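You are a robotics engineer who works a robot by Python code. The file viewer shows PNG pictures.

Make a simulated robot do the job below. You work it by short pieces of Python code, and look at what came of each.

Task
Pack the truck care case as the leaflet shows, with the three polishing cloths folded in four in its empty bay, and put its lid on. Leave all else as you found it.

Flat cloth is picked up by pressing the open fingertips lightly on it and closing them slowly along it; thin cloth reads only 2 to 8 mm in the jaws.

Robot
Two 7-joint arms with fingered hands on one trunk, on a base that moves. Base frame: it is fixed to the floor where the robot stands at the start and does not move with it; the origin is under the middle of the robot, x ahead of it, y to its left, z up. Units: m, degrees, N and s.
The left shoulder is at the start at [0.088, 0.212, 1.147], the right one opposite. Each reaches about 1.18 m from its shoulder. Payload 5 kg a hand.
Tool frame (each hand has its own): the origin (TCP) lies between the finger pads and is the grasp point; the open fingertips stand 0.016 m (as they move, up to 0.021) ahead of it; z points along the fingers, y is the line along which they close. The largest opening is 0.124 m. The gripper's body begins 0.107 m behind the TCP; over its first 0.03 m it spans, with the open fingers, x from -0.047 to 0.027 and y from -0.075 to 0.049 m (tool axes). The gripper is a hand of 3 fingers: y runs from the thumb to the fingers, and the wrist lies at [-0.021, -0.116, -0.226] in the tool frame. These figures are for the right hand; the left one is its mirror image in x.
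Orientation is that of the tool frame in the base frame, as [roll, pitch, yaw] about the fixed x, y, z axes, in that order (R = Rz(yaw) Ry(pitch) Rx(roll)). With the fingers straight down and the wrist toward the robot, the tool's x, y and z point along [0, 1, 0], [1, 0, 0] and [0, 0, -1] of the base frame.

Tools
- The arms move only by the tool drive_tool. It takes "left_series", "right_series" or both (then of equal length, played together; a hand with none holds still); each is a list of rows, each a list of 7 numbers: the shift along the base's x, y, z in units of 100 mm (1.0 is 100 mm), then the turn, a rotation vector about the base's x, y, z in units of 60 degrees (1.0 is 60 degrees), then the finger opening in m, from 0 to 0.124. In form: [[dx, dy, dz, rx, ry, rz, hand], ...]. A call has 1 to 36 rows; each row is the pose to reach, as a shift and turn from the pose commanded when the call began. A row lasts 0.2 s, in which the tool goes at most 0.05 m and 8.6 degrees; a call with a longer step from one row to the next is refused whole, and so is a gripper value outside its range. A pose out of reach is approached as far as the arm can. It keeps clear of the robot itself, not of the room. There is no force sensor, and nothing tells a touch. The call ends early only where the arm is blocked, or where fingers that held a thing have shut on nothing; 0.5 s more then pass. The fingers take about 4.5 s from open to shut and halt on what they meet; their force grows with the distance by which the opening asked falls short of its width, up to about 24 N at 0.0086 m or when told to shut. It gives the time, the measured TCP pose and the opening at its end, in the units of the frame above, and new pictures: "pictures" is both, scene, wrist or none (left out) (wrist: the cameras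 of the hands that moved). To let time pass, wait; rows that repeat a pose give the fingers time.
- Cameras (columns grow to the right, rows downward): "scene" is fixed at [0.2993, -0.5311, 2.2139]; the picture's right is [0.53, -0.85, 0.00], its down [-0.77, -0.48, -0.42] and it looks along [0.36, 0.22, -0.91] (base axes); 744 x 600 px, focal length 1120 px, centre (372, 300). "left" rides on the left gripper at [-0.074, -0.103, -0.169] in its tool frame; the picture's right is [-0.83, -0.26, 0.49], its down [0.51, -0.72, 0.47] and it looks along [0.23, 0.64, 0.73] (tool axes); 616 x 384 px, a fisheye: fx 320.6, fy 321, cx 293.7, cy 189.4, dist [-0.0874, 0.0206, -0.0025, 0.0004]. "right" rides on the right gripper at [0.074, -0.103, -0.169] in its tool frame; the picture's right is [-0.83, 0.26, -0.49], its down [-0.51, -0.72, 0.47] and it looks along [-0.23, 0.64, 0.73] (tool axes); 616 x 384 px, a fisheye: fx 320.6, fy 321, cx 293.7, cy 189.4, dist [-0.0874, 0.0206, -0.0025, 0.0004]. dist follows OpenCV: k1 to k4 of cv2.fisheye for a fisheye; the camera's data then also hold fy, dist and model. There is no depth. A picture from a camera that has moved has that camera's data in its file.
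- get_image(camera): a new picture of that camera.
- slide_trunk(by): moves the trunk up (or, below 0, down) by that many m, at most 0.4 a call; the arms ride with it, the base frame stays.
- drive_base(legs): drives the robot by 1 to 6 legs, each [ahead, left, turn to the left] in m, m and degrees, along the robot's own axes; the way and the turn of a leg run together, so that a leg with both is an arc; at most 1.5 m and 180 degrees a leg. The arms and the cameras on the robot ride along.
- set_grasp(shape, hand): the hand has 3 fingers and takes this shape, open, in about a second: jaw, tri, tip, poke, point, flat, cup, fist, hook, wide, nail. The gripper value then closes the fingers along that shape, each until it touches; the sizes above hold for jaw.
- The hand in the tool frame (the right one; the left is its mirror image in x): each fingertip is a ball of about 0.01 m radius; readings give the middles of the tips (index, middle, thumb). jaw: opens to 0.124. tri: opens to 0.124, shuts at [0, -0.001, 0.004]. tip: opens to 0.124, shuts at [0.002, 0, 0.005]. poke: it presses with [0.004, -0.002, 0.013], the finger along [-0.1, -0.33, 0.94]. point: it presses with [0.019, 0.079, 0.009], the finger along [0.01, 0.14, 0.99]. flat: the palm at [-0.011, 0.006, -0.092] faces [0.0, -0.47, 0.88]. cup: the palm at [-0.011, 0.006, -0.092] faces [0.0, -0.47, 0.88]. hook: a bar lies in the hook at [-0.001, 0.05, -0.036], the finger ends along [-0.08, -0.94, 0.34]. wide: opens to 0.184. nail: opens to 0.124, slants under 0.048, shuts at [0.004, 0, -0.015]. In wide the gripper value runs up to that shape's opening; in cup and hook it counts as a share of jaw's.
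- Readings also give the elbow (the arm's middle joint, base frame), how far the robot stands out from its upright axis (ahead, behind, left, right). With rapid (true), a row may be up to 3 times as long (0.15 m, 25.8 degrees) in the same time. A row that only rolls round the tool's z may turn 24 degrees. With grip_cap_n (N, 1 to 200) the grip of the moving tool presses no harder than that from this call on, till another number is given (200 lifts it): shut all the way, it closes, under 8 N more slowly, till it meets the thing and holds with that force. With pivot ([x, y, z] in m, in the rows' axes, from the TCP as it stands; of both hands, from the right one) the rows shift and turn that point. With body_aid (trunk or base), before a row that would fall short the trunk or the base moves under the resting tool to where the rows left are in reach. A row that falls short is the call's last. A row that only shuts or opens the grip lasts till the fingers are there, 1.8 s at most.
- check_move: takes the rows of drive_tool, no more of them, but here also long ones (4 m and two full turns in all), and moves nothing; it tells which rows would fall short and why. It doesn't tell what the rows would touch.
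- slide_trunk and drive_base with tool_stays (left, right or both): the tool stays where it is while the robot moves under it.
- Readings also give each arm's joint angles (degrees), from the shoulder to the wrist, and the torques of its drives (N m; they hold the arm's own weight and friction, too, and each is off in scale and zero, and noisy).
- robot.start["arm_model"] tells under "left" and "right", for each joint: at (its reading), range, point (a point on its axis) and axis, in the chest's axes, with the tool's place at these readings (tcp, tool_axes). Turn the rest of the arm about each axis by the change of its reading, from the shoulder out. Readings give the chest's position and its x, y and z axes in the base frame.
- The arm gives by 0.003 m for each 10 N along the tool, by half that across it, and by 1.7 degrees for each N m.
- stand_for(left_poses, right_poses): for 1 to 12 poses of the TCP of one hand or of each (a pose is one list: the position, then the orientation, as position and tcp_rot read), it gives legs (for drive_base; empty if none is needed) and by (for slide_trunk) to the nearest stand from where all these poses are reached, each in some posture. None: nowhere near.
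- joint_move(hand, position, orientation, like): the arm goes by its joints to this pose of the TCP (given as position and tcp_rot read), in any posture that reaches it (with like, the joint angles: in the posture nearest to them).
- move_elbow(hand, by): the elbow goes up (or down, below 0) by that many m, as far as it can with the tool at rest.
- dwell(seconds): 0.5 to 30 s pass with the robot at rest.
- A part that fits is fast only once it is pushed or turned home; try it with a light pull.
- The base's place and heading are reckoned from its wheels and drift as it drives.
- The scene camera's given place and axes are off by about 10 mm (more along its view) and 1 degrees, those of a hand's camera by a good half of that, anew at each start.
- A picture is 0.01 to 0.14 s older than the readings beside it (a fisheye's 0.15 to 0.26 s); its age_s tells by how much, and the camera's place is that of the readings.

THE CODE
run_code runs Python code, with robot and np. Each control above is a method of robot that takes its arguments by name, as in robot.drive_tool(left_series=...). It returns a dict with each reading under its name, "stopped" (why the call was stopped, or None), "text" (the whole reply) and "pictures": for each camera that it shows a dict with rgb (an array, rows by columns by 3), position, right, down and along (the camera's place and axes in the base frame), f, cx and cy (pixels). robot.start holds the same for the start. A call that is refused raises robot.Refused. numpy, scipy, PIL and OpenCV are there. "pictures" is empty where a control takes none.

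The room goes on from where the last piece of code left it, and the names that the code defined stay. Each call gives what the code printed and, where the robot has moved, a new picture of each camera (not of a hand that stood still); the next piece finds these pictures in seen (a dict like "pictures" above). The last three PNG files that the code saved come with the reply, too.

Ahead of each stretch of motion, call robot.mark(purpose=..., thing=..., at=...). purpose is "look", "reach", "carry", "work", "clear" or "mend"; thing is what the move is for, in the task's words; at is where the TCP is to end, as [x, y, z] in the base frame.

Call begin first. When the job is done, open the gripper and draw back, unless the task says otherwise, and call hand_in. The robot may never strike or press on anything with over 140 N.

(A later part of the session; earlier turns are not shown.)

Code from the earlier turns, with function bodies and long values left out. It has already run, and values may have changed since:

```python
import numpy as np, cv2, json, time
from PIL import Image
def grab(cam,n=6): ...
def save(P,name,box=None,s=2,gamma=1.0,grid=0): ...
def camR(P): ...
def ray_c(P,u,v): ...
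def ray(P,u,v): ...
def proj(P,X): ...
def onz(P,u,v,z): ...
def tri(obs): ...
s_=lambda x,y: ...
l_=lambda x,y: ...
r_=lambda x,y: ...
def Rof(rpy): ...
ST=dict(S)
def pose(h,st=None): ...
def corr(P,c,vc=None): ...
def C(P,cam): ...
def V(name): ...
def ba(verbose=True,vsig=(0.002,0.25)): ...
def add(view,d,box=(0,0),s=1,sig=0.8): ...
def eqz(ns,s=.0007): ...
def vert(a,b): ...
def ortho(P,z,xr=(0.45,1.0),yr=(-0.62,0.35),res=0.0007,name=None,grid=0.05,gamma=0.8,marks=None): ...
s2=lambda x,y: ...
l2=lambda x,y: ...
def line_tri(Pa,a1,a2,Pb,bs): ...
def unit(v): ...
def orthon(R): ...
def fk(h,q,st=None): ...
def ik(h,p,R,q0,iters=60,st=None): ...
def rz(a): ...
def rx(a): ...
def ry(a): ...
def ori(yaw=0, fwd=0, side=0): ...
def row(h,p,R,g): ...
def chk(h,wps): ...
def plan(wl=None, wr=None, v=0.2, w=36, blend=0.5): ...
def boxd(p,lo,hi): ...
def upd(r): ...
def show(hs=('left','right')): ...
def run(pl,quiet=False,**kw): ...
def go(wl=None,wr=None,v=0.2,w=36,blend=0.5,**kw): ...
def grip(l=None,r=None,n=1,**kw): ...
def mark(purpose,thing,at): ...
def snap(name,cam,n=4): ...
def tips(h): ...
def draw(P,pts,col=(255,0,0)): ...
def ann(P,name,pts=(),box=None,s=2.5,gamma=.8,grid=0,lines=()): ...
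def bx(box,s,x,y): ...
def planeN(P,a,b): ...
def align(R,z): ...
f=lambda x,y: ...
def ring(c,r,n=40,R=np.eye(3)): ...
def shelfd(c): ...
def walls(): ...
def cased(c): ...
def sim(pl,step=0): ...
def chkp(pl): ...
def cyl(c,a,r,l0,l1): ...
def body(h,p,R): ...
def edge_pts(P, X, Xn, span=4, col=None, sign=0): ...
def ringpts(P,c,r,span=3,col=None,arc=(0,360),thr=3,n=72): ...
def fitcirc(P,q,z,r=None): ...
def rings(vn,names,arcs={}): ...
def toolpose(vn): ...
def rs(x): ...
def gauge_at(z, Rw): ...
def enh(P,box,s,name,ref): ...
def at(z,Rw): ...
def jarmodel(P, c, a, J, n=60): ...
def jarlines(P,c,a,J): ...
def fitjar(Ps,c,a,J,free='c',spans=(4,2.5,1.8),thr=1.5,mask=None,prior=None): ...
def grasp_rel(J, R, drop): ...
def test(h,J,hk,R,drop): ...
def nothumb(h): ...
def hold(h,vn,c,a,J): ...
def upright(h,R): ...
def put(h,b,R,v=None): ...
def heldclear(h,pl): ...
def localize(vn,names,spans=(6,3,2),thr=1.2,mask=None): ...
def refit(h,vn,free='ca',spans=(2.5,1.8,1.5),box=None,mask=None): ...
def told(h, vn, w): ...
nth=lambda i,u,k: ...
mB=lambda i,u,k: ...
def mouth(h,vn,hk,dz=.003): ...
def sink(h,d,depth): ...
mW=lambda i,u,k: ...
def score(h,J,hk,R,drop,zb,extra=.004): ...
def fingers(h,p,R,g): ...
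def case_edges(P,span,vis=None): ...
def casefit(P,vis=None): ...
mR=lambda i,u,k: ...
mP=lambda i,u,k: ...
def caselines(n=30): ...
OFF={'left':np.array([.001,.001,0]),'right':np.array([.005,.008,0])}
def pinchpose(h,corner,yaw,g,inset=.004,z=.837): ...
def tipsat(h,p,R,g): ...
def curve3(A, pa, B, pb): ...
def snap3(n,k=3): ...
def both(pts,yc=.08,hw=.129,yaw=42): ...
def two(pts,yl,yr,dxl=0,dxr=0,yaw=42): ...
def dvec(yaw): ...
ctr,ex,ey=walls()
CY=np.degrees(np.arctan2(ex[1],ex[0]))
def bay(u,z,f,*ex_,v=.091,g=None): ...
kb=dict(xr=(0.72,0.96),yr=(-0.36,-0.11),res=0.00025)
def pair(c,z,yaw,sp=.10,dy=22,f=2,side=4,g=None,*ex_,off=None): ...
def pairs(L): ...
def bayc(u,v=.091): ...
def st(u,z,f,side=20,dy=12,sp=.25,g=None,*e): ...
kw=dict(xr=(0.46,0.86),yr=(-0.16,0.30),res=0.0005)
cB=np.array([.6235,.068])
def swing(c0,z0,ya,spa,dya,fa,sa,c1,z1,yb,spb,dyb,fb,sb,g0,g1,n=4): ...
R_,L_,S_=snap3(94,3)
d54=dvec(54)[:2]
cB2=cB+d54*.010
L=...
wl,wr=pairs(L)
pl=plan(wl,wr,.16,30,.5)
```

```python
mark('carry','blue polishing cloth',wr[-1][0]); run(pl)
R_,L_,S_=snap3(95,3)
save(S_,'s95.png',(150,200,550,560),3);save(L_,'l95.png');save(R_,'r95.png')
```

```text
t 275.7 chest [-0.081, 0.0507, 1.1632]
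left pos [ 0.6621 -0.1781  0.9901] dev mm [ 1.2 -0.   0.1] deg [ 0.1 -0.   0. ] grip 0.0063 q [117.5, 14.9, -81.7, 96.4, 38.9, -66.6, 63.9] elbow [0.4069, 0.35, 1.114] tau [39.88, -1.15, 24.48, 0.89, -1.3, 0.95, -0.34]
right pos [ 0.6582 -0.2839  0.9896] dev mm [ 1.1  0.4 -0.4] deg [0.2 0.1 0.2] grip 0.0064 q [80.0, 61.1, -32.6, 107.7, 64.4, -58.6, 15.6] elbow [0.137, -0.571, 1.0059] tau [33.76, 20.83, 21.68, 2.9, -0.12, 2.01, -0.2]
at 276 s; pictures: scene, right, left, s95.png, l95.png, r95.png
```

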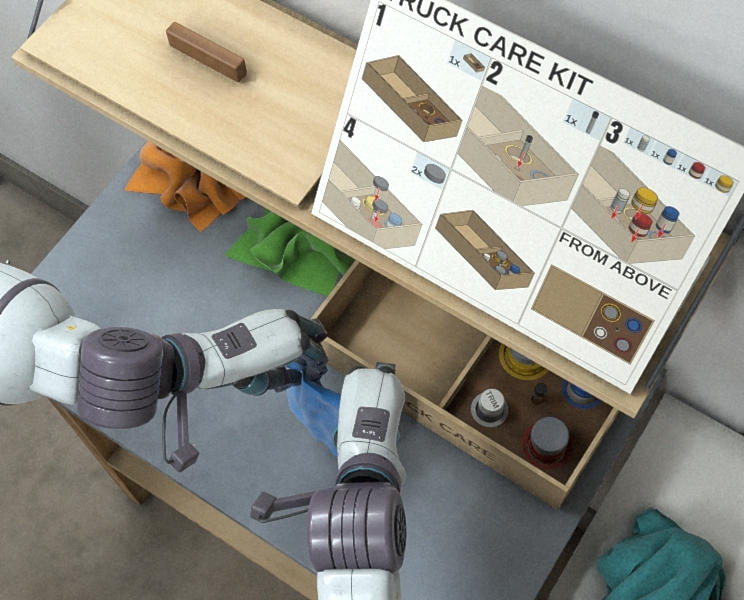

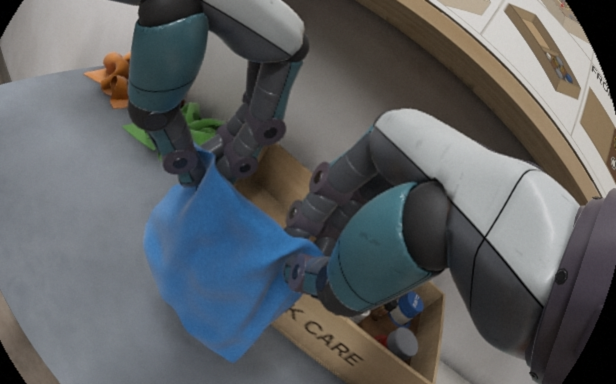

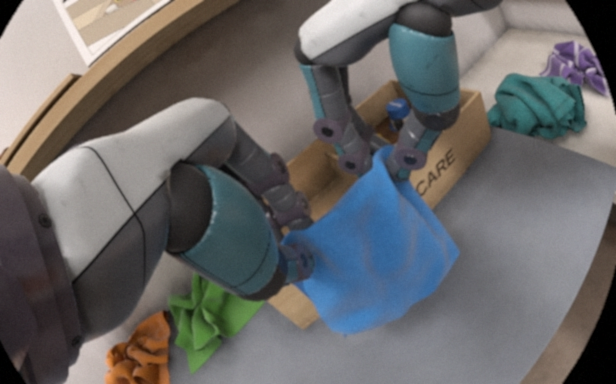

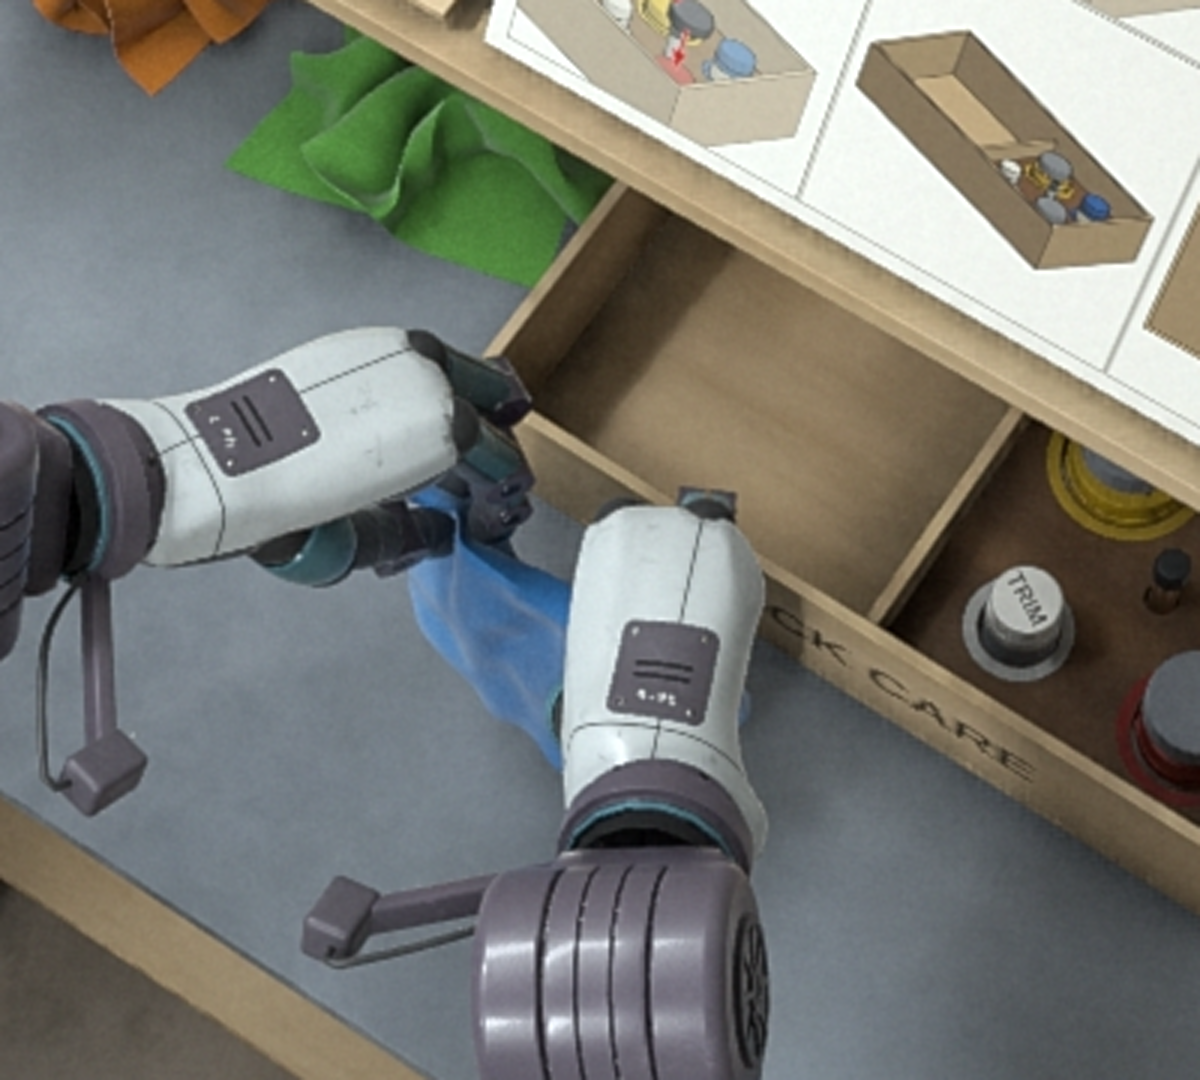

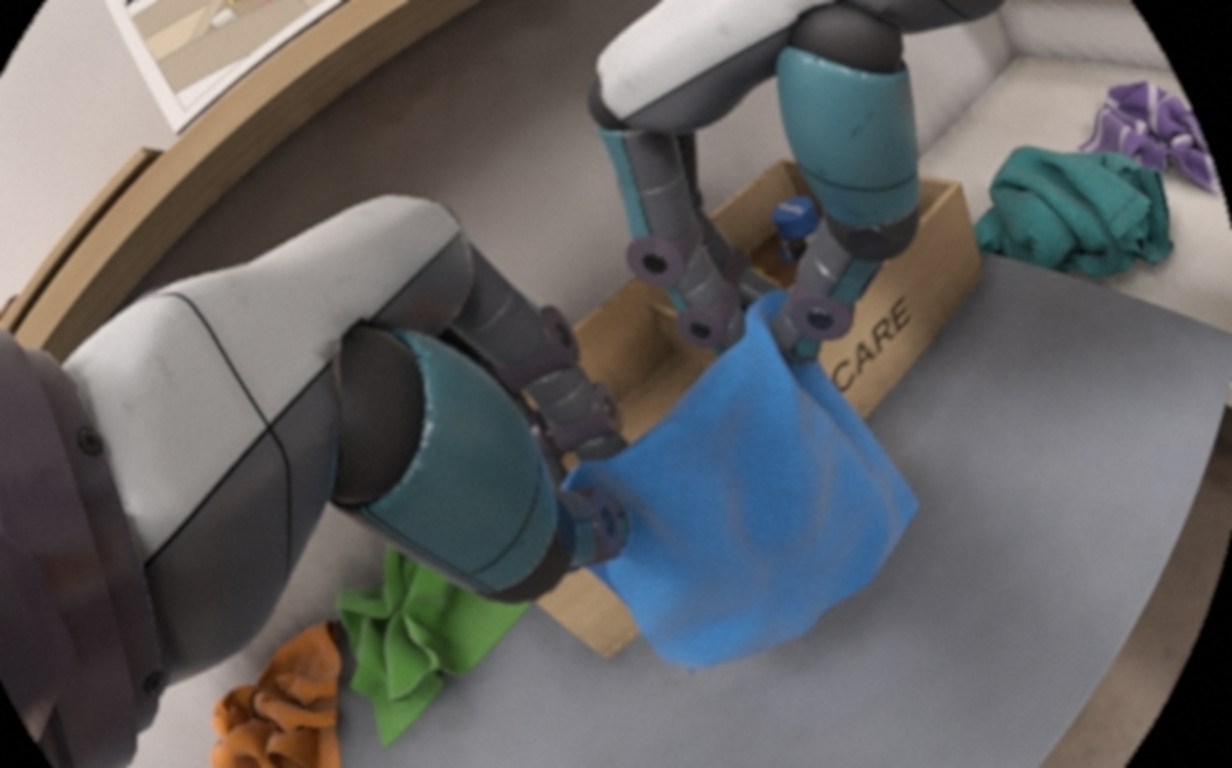

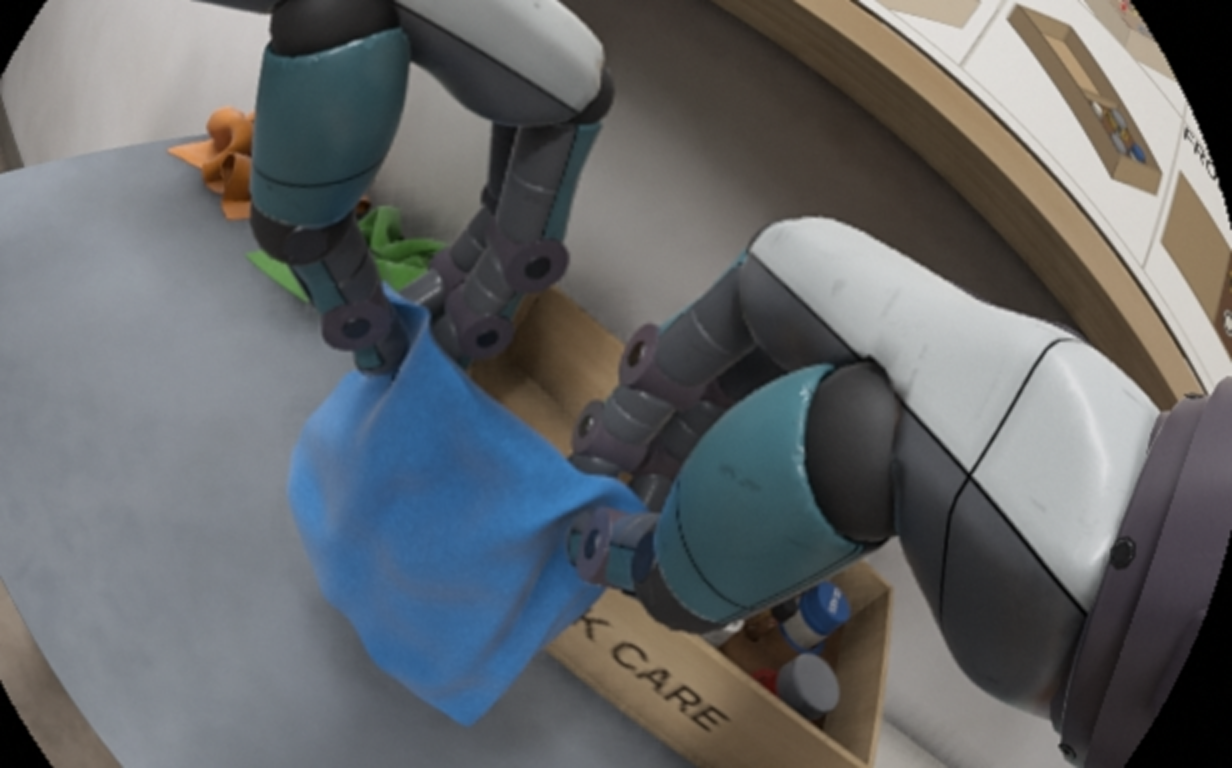

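```python
print(tri([L_,R_],[(459,252.5),(235,361)]) if False else '')
try:
    print(tri((L_,459,252.5),(R_,235,361))); print(tri((L_,347,334),(R_,145,240)))
except Exception as e: print(e)
def into(dz=0,v=.087,ue=.05):
    return [pair(bayc(-.095,v),.975,CY,.10,22,24,2,0),pair(bayc(-.025,v),.932,CY,.10,22,22,1,0),pair(bayc(.010,v),.880+dz*.8,CY,.10,22,20,0,0,.1),pair(bayc(ue,v),.853+dz,CY,.10,22,20,0,0,.08)]
L=into(); wl,wr=pairs(L); pl=plan(wl,wr,.13,30,.4); sim(pl,2); chkp(pl)
```

```text
tri() takes 1 positional argument but 2 were given
left 0 [ 0.667 -0.179  0.989] [117.  15. -82.  96.  39. -66.  64.] elbow [0.41 0.35 1.11] wrist [ 0.515 -0.077  1.165] shelf 0.095 case 0.158 fing 0.092
left 2 [ 0.71  -0.183  0.981] [116.  14. -82.  90.  35. -60.  62.] elbow [0.41 0.34 1.1 ] wrist [ 0.55  -0.077  1.148] shelf 0.078 case 0.137 fing 0.067
left 4 [ 0.758 -0.186  0.967] [115.  12. -83.  82.  34. -54.  60.] elbow [0.41 0.32 1.09] wrist [ 0.592 -0.079  1.127] shelf 0.080 case 0.113 fing 0.044
left 6 [ 0.801 -0.188  0.941] [115.   8. -84.  73.  36. -49.  56.] elbow [0.41 0.3  1.09] wrist [ 0.636 -0.084  1.105] shelf 0.074 case 0.079 fing 0.042
left 8 [ 0.83  -0.19   0.911] [114.   5. -84.  65.  38. -46.  52.] elbow [0.41 0.27 1.08] wrist [ 0.668 -0.089  1.079] shelf 0.063 case 0.052 fing 0.032
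left 10 [ 0.852 -0.191  0.881] [113.   3. -85.  58.  40. -42.  49.] elbow [0.41 0.25 1.07] wrist [ 0.692 -0.094  1.052] shelf 0.070 case 0.029 fing 0.023
left 12 [ 0.878 -0.192  0.862] [112.  -1. -86.  49.  43. -38.  44.] elbow [0.41 0.22 1.07] wrist [ 0.717 -0.095  1.034] shelf 0.077 case 0.014 fing 0.014
left 14 [ 0.89  -0.193  0.853] [112.  -3. -86.  44.  46. -35.  41.] elbow [0.4  0.2  1.07] wrist [ 0.73  -0.096  1.025] shelf 0.083 case 0.008 fing 0.010
left 15 rows; clear shelf 0.063 case 0.008 fingers-case 0.010 table 0.078; ik err 0.0001; max dq 5 [112.  -3. -86.  44.  46. -35.  41.]
right 0 [ 0.663 -0.285  0.989] [ 80.  61. -33. 107.  64. -58.  15.] elbow [ 0.14 -0.57  1.  ] wrist [ 0.502 -0.373  1.165] shelf 0.096 case 0.158 fing 0.091
right 2 [ 0.707 -0.289  0.981] [ 81.  57. -33. 101.  63. -54.  11.] elbow [ 0.16 -0.55  0.99] wrist [ 0.537 -0.38   1.148] shelf 0.079 case 0.137 fing 0.067
right 4 [ 0.754 -0.293  0.967] [ 83.  53. -34.  94.  62. -51.   7.] elbow [ 0.19 -0.53  0.98] wrist [ 0.579 -0.385  1.127] shelf 0.081 case 0.112 fing 0.044
right 6 [ 0.797 -0.295  0.941] [ 85.  48. -37.  85.  62. -50.   2.] elbow [ 0.22 -0.5   0.97] wrist [ 0.624 -0.383  1.105] shelf 0.079 case 0.079 fing 0.043
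right 8 [ 0.826 -0.296  0.911] [ 87.  45. -38.  79.  62. -49.  -2.] elbow [ 0.24 -0.48  0.97] wrist [ 0.655 -0.381  1.079] shelf 0.067 case 0.053 fing 0.031
right 10 [ 0.848 -0.297  0.881] [ 88.  42. -39.  73.  62. -47.  -5.] elbow [ 0.25 -0.46  0.96] wrist [ 0.68  -0.379  1.052] shelf 0.072 case 0.038 fing 0.016
right 12 [ 0.874 -0.298  0.862] [ 89.  39. -40.  66.  63. -46. -10.] elbow [ 0.27 -0.44  0.96] wrist [ 0.706 -0.38   1.034] shelf 0.078 case 0.031 fing 0.011
right 14 [ 0.887 -0.299  0.853] [ 90.  37. -40.  63.  64. -45. -12.] elbow [ 0.28 -0.43  0.96] wrist [ 0.718 -0.381  1.025] shelf 0.084 case 0.023 fing 0.008
right 15 rows; clear shelf 0.067 case 0.023 fingers-case 0.008 table 0.078; ik err 0.0001; max dq 4 [ 90.  37. -40.  63.  64. -45. -12.]
 hands apart: min 0.042 at row 14, end 0.042
every row is in reach
left
at 277 s; pictures: scene
```

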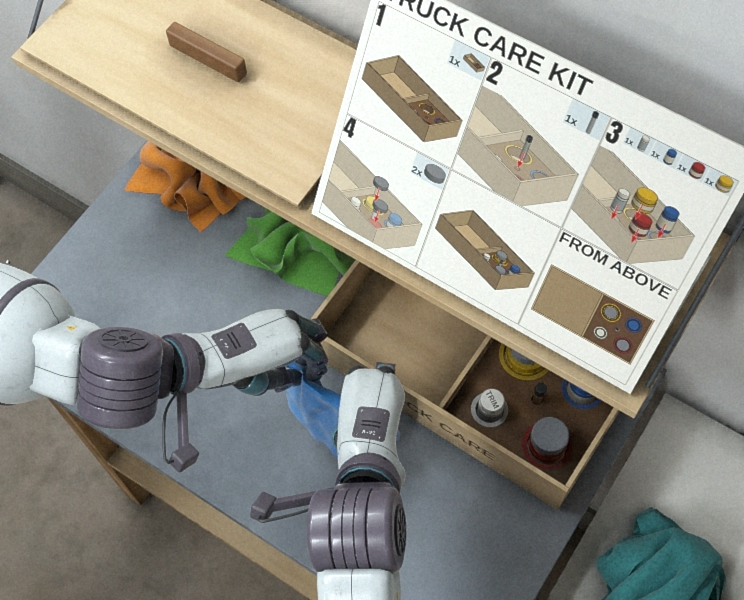

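```python
print(tri([(L_,459,252.5),(R_,235,361)])); print(tri([(L_,347,334),(R_,145,240)]))
L=into(0,.087,.046); wl,wr=pairs(L); pl=plan(wl,wr,.13,30,.4)
mark('carry','blue polishing cloth',wr[-1][0]); run(pl)
R_,L_,S_=snap3(96,3)
save(S_,'s96.png',(250,200,550,480),4);save(L_,'l96.png');save(R_,'r96.png')
```

```text
(array([ 0.6429, -0.2993,  0.8498]), [array([0.2, 0.2]), array([ 0.2, -0.2])])
(array([ 0.6533, -0.1626,  0.8864]), [array([0.1, 0.1]), array([ 0.1, -0. ])])
t 280.1 chest [-0.0813, 0.0506, 1.1627]
left pos [ 0.8872 -0.1928  0.8525] dev mm [ 0.7 -0.4 -0.5] deg [-0.3  0.1 -0.3] grip 0.0057 q [111.9, -2.3, -85.5, 45.1, 45.3, -35.6, 41.3] elbow [0.4051, 0.206, 1.0639] tau [47.14, -3.58, 16.22, 2.86, -0.58, 1.04, -0.21]
right pos [ 0.8825 -0.2983  0.8528] dev mm [-0.2  0.3 -0.2] deg [ 0.3 -0.2  0.1] grip 0.0064 q [89.5, 37.4, -39.4, 63.8, 64.1, -44.8, -12.1] elbow [0.279, -0.4341, 0.958] tau [50.64, 12.18, 17.6, 8.4, 0.21, 2.55, -0.14]
at 280 s; pictures: scene, right, left, s96.png, l96.png, r96.png
```

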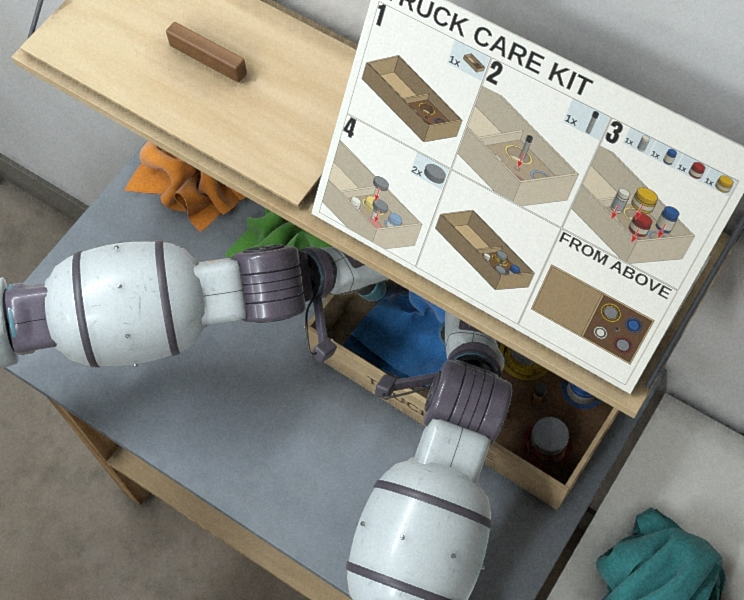

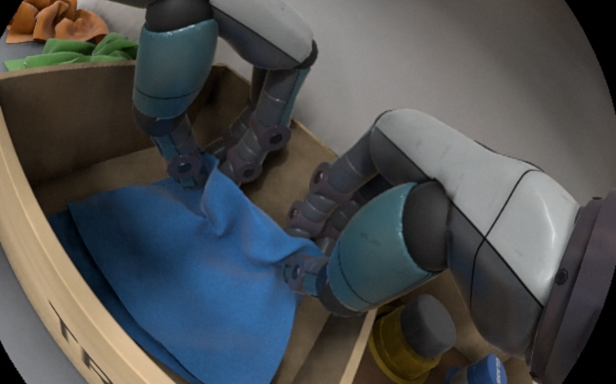

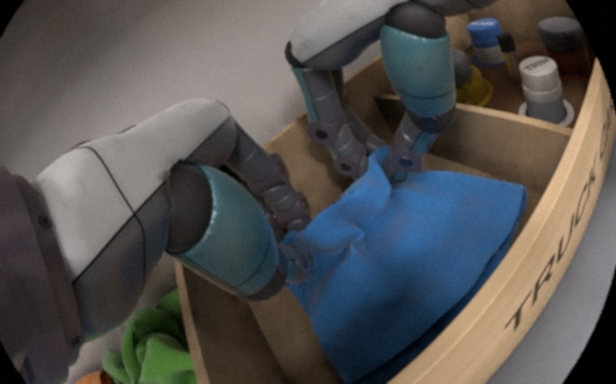

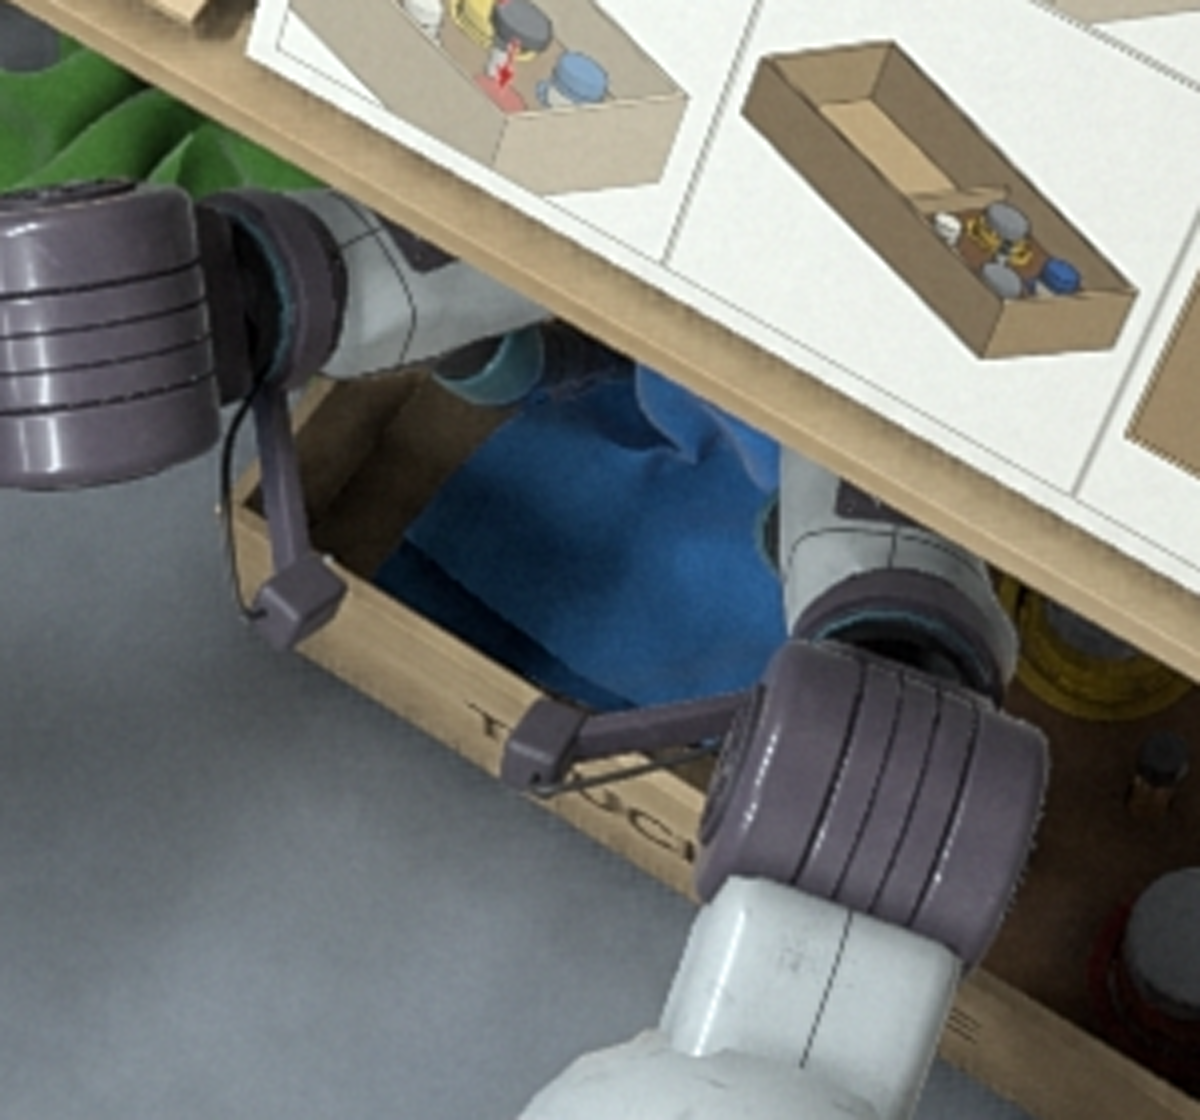

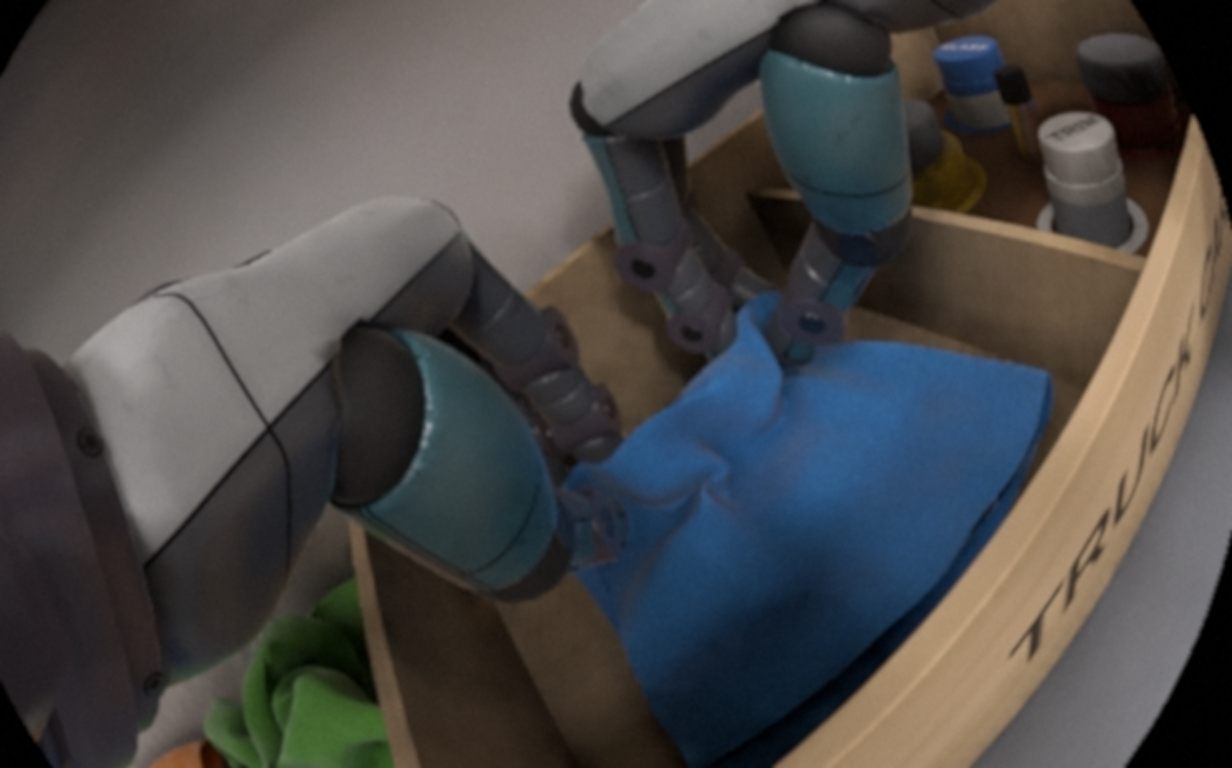

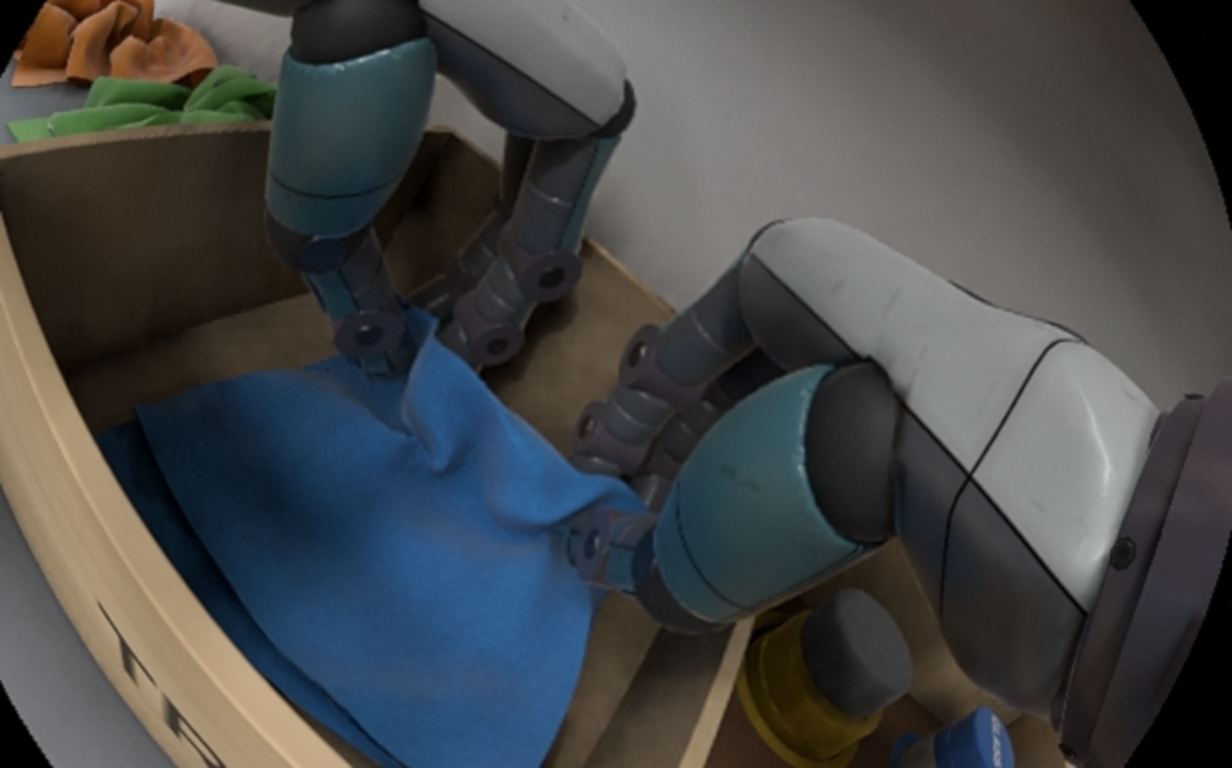

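```python
def uv(p): d=np.array(p)[:2]-ctr[:2]; return np.round([d@ex[:2],d@ey[:2],p[2]],4)
bm=[bayc(u,v)[:2] for u in (-.0943,.0943) for v in np.linspace(-.006,.1885,9)]+[bayc(u,v)[:2] for v in (-.006,.1885) for u in np.linspace(-.0943,.0943,9)]
a=ortho(S_,.835,marks=bm,gamma=.55,**kb); b=ortho(R_,.835,marks=bm,gamma=.55,**kb); c=ortho(L_,.835,marks=bm,gamma=.55,**kb)
Image.fromarray(a).save('o1.png');Image.fromarray(b).save('o2.png');Image.fromarray(c).save('o3.png')
X=tri([(R_,68,204),(S_,250+407/4-.4,200+537/4-.4)]);print(uv(X[0]),X[1])
```

```text
[-0.0512  0.158   0.8344] [array([ 0.1, -0. ]), array([-0.,  0.])]
at 280 s; pictures: o1.png, o2.png, o3.png
```

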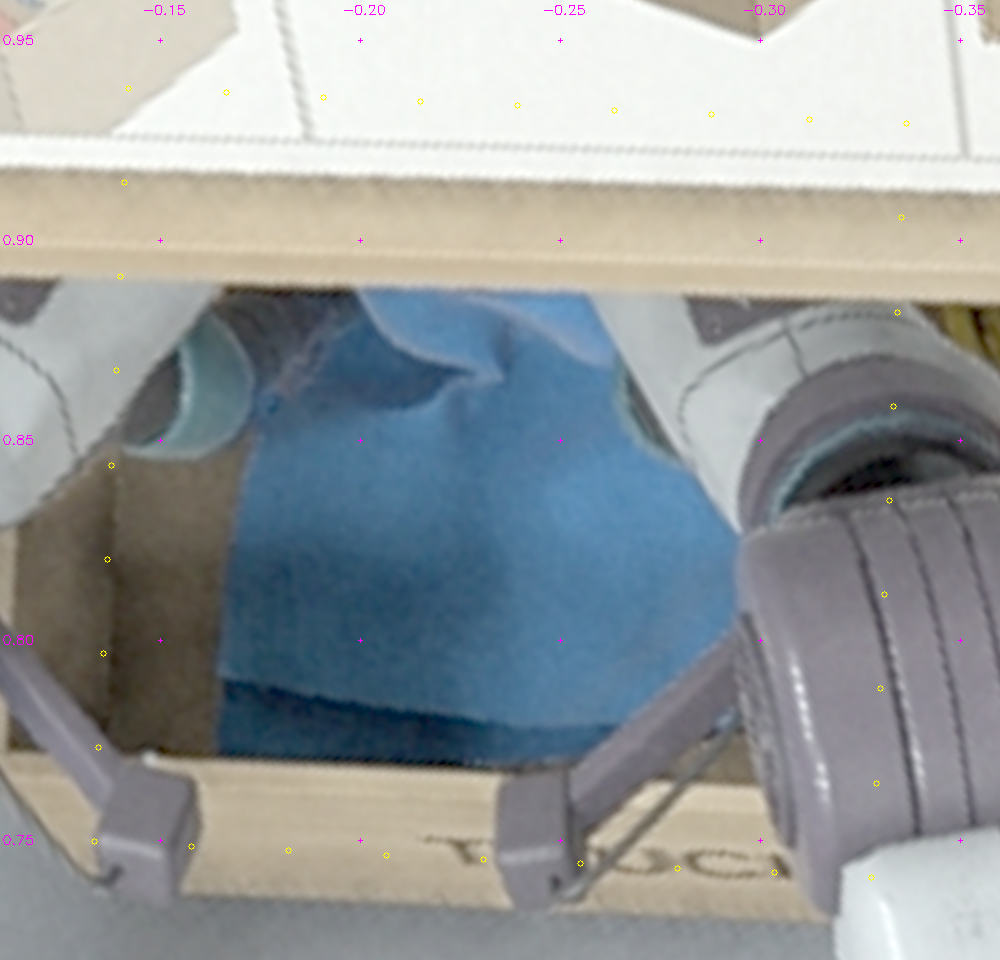

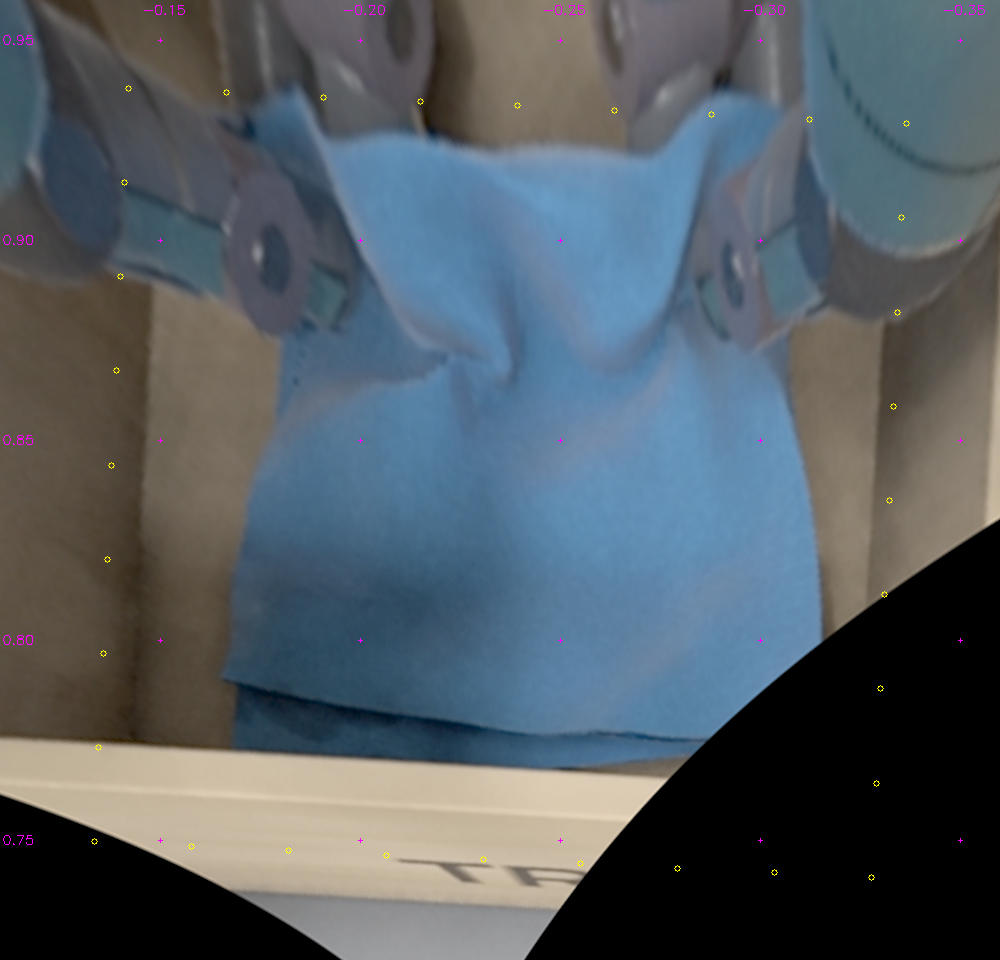

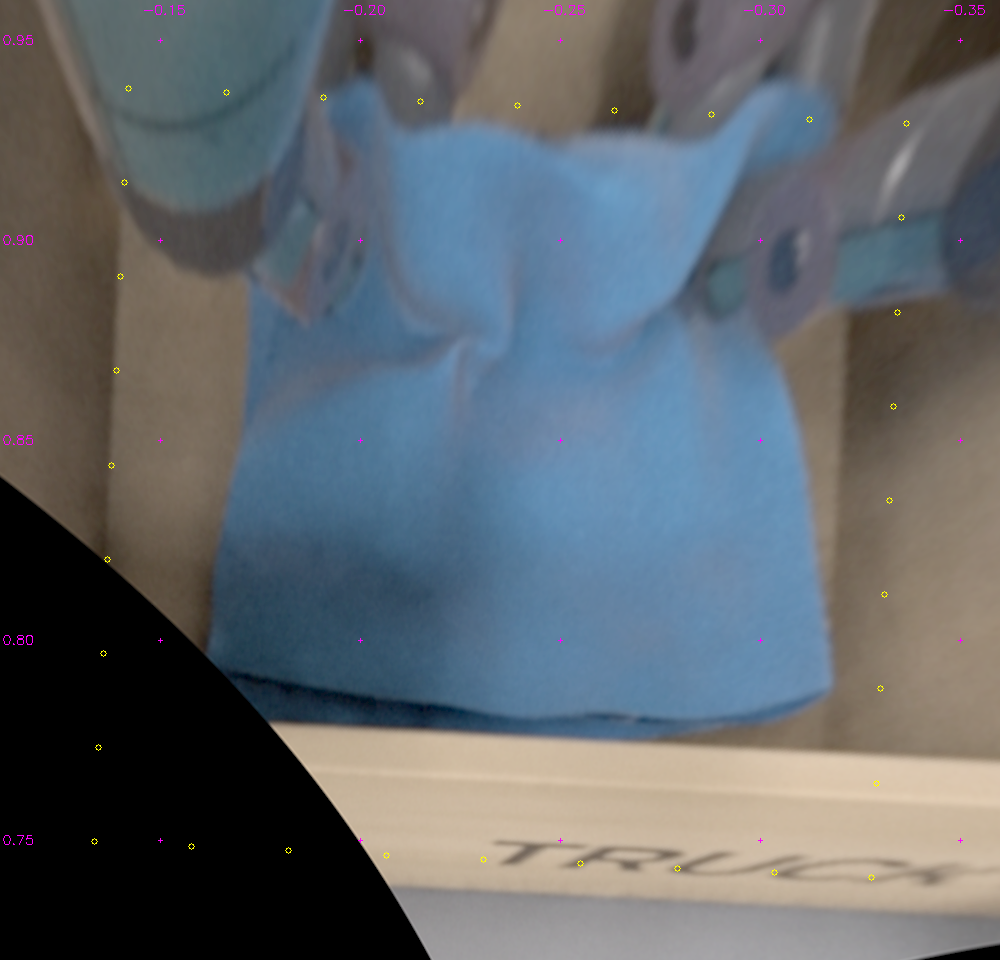

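```python
v=.087
L=[pair(bayc(.044,v),.853,CY,.10,22,20,0,.022,.05,.8),pair(bayc(.048,v),.872,CY,.10,22,21,0,.024,.05),pair(bayc(.040,v),.90,CY,.104,22,24,0,.026,.08),pair(bayc(-.03,v),.955,CY,.12,22,24,1,.03,.13),pair(bayc(-.10,v+.02),.985,CY,.15,24,22,2,.032,.16)]
wl,wr=pairs(L); pl=plan(wl,wr,.13,30,.3); sim(pl,2)
```

```text
left 0 [ 0.886 -0.192  0.853] [112.  -2. -86.  45.  45. -36.  42.] elbow [0.4  0.21 1.06] wrist [ 0.726 -0.096  1.025] shelf 0.083 case 0.008 fing 0.010
left 2 [ 0.885 -0.192  0.853] [112.  -2. -86.  46.  45. -36.  42.] elbow [0.4  0.21 1.06] wrist [ 0.725 -0.096  1.025] shelf 0.084 case 0.008 fing 0.010
left 4 [ 0.885 -0.192  0.855] [112.  -2. -86.  46.  44. -36.  42.] elbow [0.4  0.21 1.07] wrist [ 0.725 -0.095  1.027] shelf 0.082 case 0.009 fing 0.010
left 6 [ 0.887 -0.192  0.873] [113.  -1. -85.  47.  44. -37.  43.] elbow [0.41 0.21 1.07] wrist [ 0.724 -0.094  1.042] shelf 0.068 case 0.021 fing 0.009
left 8 [ 0.876 -0.19   0.902] [114.   2. -85.  54.  39. -38.  49.] elbow [0.41 0.24 1.08] wrist [ 0.706 -0.088  1.061] shelf 0.055 case 0.042 fing 0.021
left 10 [ 0.84  -0.184  0.932] [115.   6. -84.  66.  36. -44.  53.] elbow [0.41 0.28 1.09] wrist [ 0.67  -0.08   1.091] shelf 0.054 case 0.070 fing 0.030
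left 12 [ 0.798 -0.172  0.96 ] [116.  11. -83.  76.  36. -49.  56.] elbow [0.41 0.32 1.1 ] wrist [ 0.632 -0.065  1.12 ] shelf 0.068 case 0.097 fing 0.039
left 14 [ 0.751 -0.145  0.981] [117.  17. -82.  87.  39. -53.  57.] elbow [0.4  0.36 1.11] wrist [ 0.592 -0.034  1.145] shelf 0.066 case 0.130 fing 0.053
left 15 [ 0.743 -0.141  0.985] [117.  18. -82.  88.  40. -54.  57.] elbow [0.4  0.37 1.11] wrist [ 0.584 -0.029  1.15 ] shelf 0.064 case 0.136 fing 0.059
left 16 rows; clear shelf 0.052 case 0.008 fingers-case 0.009 table 0.078; ik err 0.0001; max dq 6 [117.  18. -82.  88.  40. -54.  57.]
right 0 [ 0.883 -0.299  0.853] [ 90.  37. -40.  64.  64. -45. -12.] elbow [ 0.28 -0.43  0.96] wrist [ 0.714 -0.38   1.025] shelf 0.084 case 0.023 fing 0.007
right 2 [ 0.882 -0.299  0.853] [ 90.  37. -40.  64.  64. -45. -12.] elbow [ 0.28 -0.43  0.96] wrist [ 0.713 -0.38   1.025] shelf 0.085 case 0.023 fing 0.005
right 4 [ 0.881 -0.299  0.855] [ 90.  38. -40.  64.  64. -45. -12.] elbow [ 0.28 -0.44  0.96] wrist [ 0.713 -0.38   1.027] shelf 0.083 case 0.025 fing 0.006
right 6 [ 0.883 -0.299  0.873] [ 90.  38. -39.  65.  64. -45. -11.] elbow [ 0.28 -0.44  0.96] wrist [ 0.712 -0.382  1.041] shelf 0.069 case 0.041 fing 0.007
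right 8 [ 0.872 -0.301  0.902] [ 89.  40. -38.  70.  64. -45.  -9.] elbow [ 0.27 -0.45  0.97] wrist [ 0.694 -0.386  1.061] shelf 0.057 case 0.064 fing 0.018
right 10 [ 0.836 -0.303  0.932] [ 87.  45. -37.  78.  63. -48.  -4.] elbow [ 0.24 -0.48  0.97] wrist [ 0.657 -0.391  1.091] shelf 0.058 case 0.072 fing 0.036
right 12 [ 0.794 -0.304  0.96 ] [ 86.  49. -35.  86.  64. -51.   1.] elbow [ 0.21 -0.51  0.98] wrist [ 0.618 -0.394  1.12 ] shelf 0.070 case 0.097 fing 0.042
right 14 [ 0.745 -0.298  0.981] [ 84.  53. -34.  94.  66. -54.   4.] elbow [ 0.19 -0.53  0.99] wrist [ 0.576 -0.394  1.145] shelf 0.067 case 0.129 fing 0.053
right 15 [ 0.737 -0.297  0.985] [ 84.  54. -34.  95.  67. -54.   4.] elbow [ 0.18 -0.54  0.99] wrist [ 0.569 -0.394  1.15 ] shelf 0.064 case 0.136 fing 0.059
right 16 rows; clear shelf 0.055 case 0.023 fingers-case 0.005 table 0.078; ik err 0.0001; max dq 4 [ 84.  54. -34.  95.  67. -54.   4.]
 hands apart: min 0.037 at row 4, end 0.087
at 280 s; pictures: none, as the robot has not moved
```

```python
mark('clear','blue polishing cloth',wr[-1][0]); run(pl)
R_,L_,S_=snap3(97,3)
a=ortho(S_,.837,marks=bm,gamma=.55,**kb); b=ortho(R_,.837,marks=bm,gamma=.55,**kb)
Image.fromarray(np.concatenate([a,b],1)).save('o1.png');save(L_,'l97.png',gamma=.7);save(R_,'r97.png',gamma=.7)
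```

```text
t 284.8 chest [-0.0807, 0.0506, 1.1628]
left pos [ 0.7436 -0.1403  0.9846] dev mm [ 0.9  0.5 -0.4] deg [-0.1 -0.1  0.1] grip 0.0312 q [116.4, 17.7, -81.5, 88.4, 39.1, -54.4, 56.5] elbow [0.4011, 0.372, 1.105] tau [42.42, -0.37, 23.83, 0.95, -0.88, 1.13, -0.54]
right pos [ 0.7374 -0.2969  0.9841] dev mm [ 0.8  0.  -0.9] deg [ 0.2 -0.  -0. ] grip 0.03 q [83.7, 54.3, -33.8, 95.0, 66.7, -53.8, 4.4] elbow [0.1819, -0.5392, 0.9891] tau [40.17, 17.94, 21.12, 4.57, 0.09, 2.01, -0.26]
at 285 s; pictures: scene, right, left, o1.png, l97.png, r97.png
```

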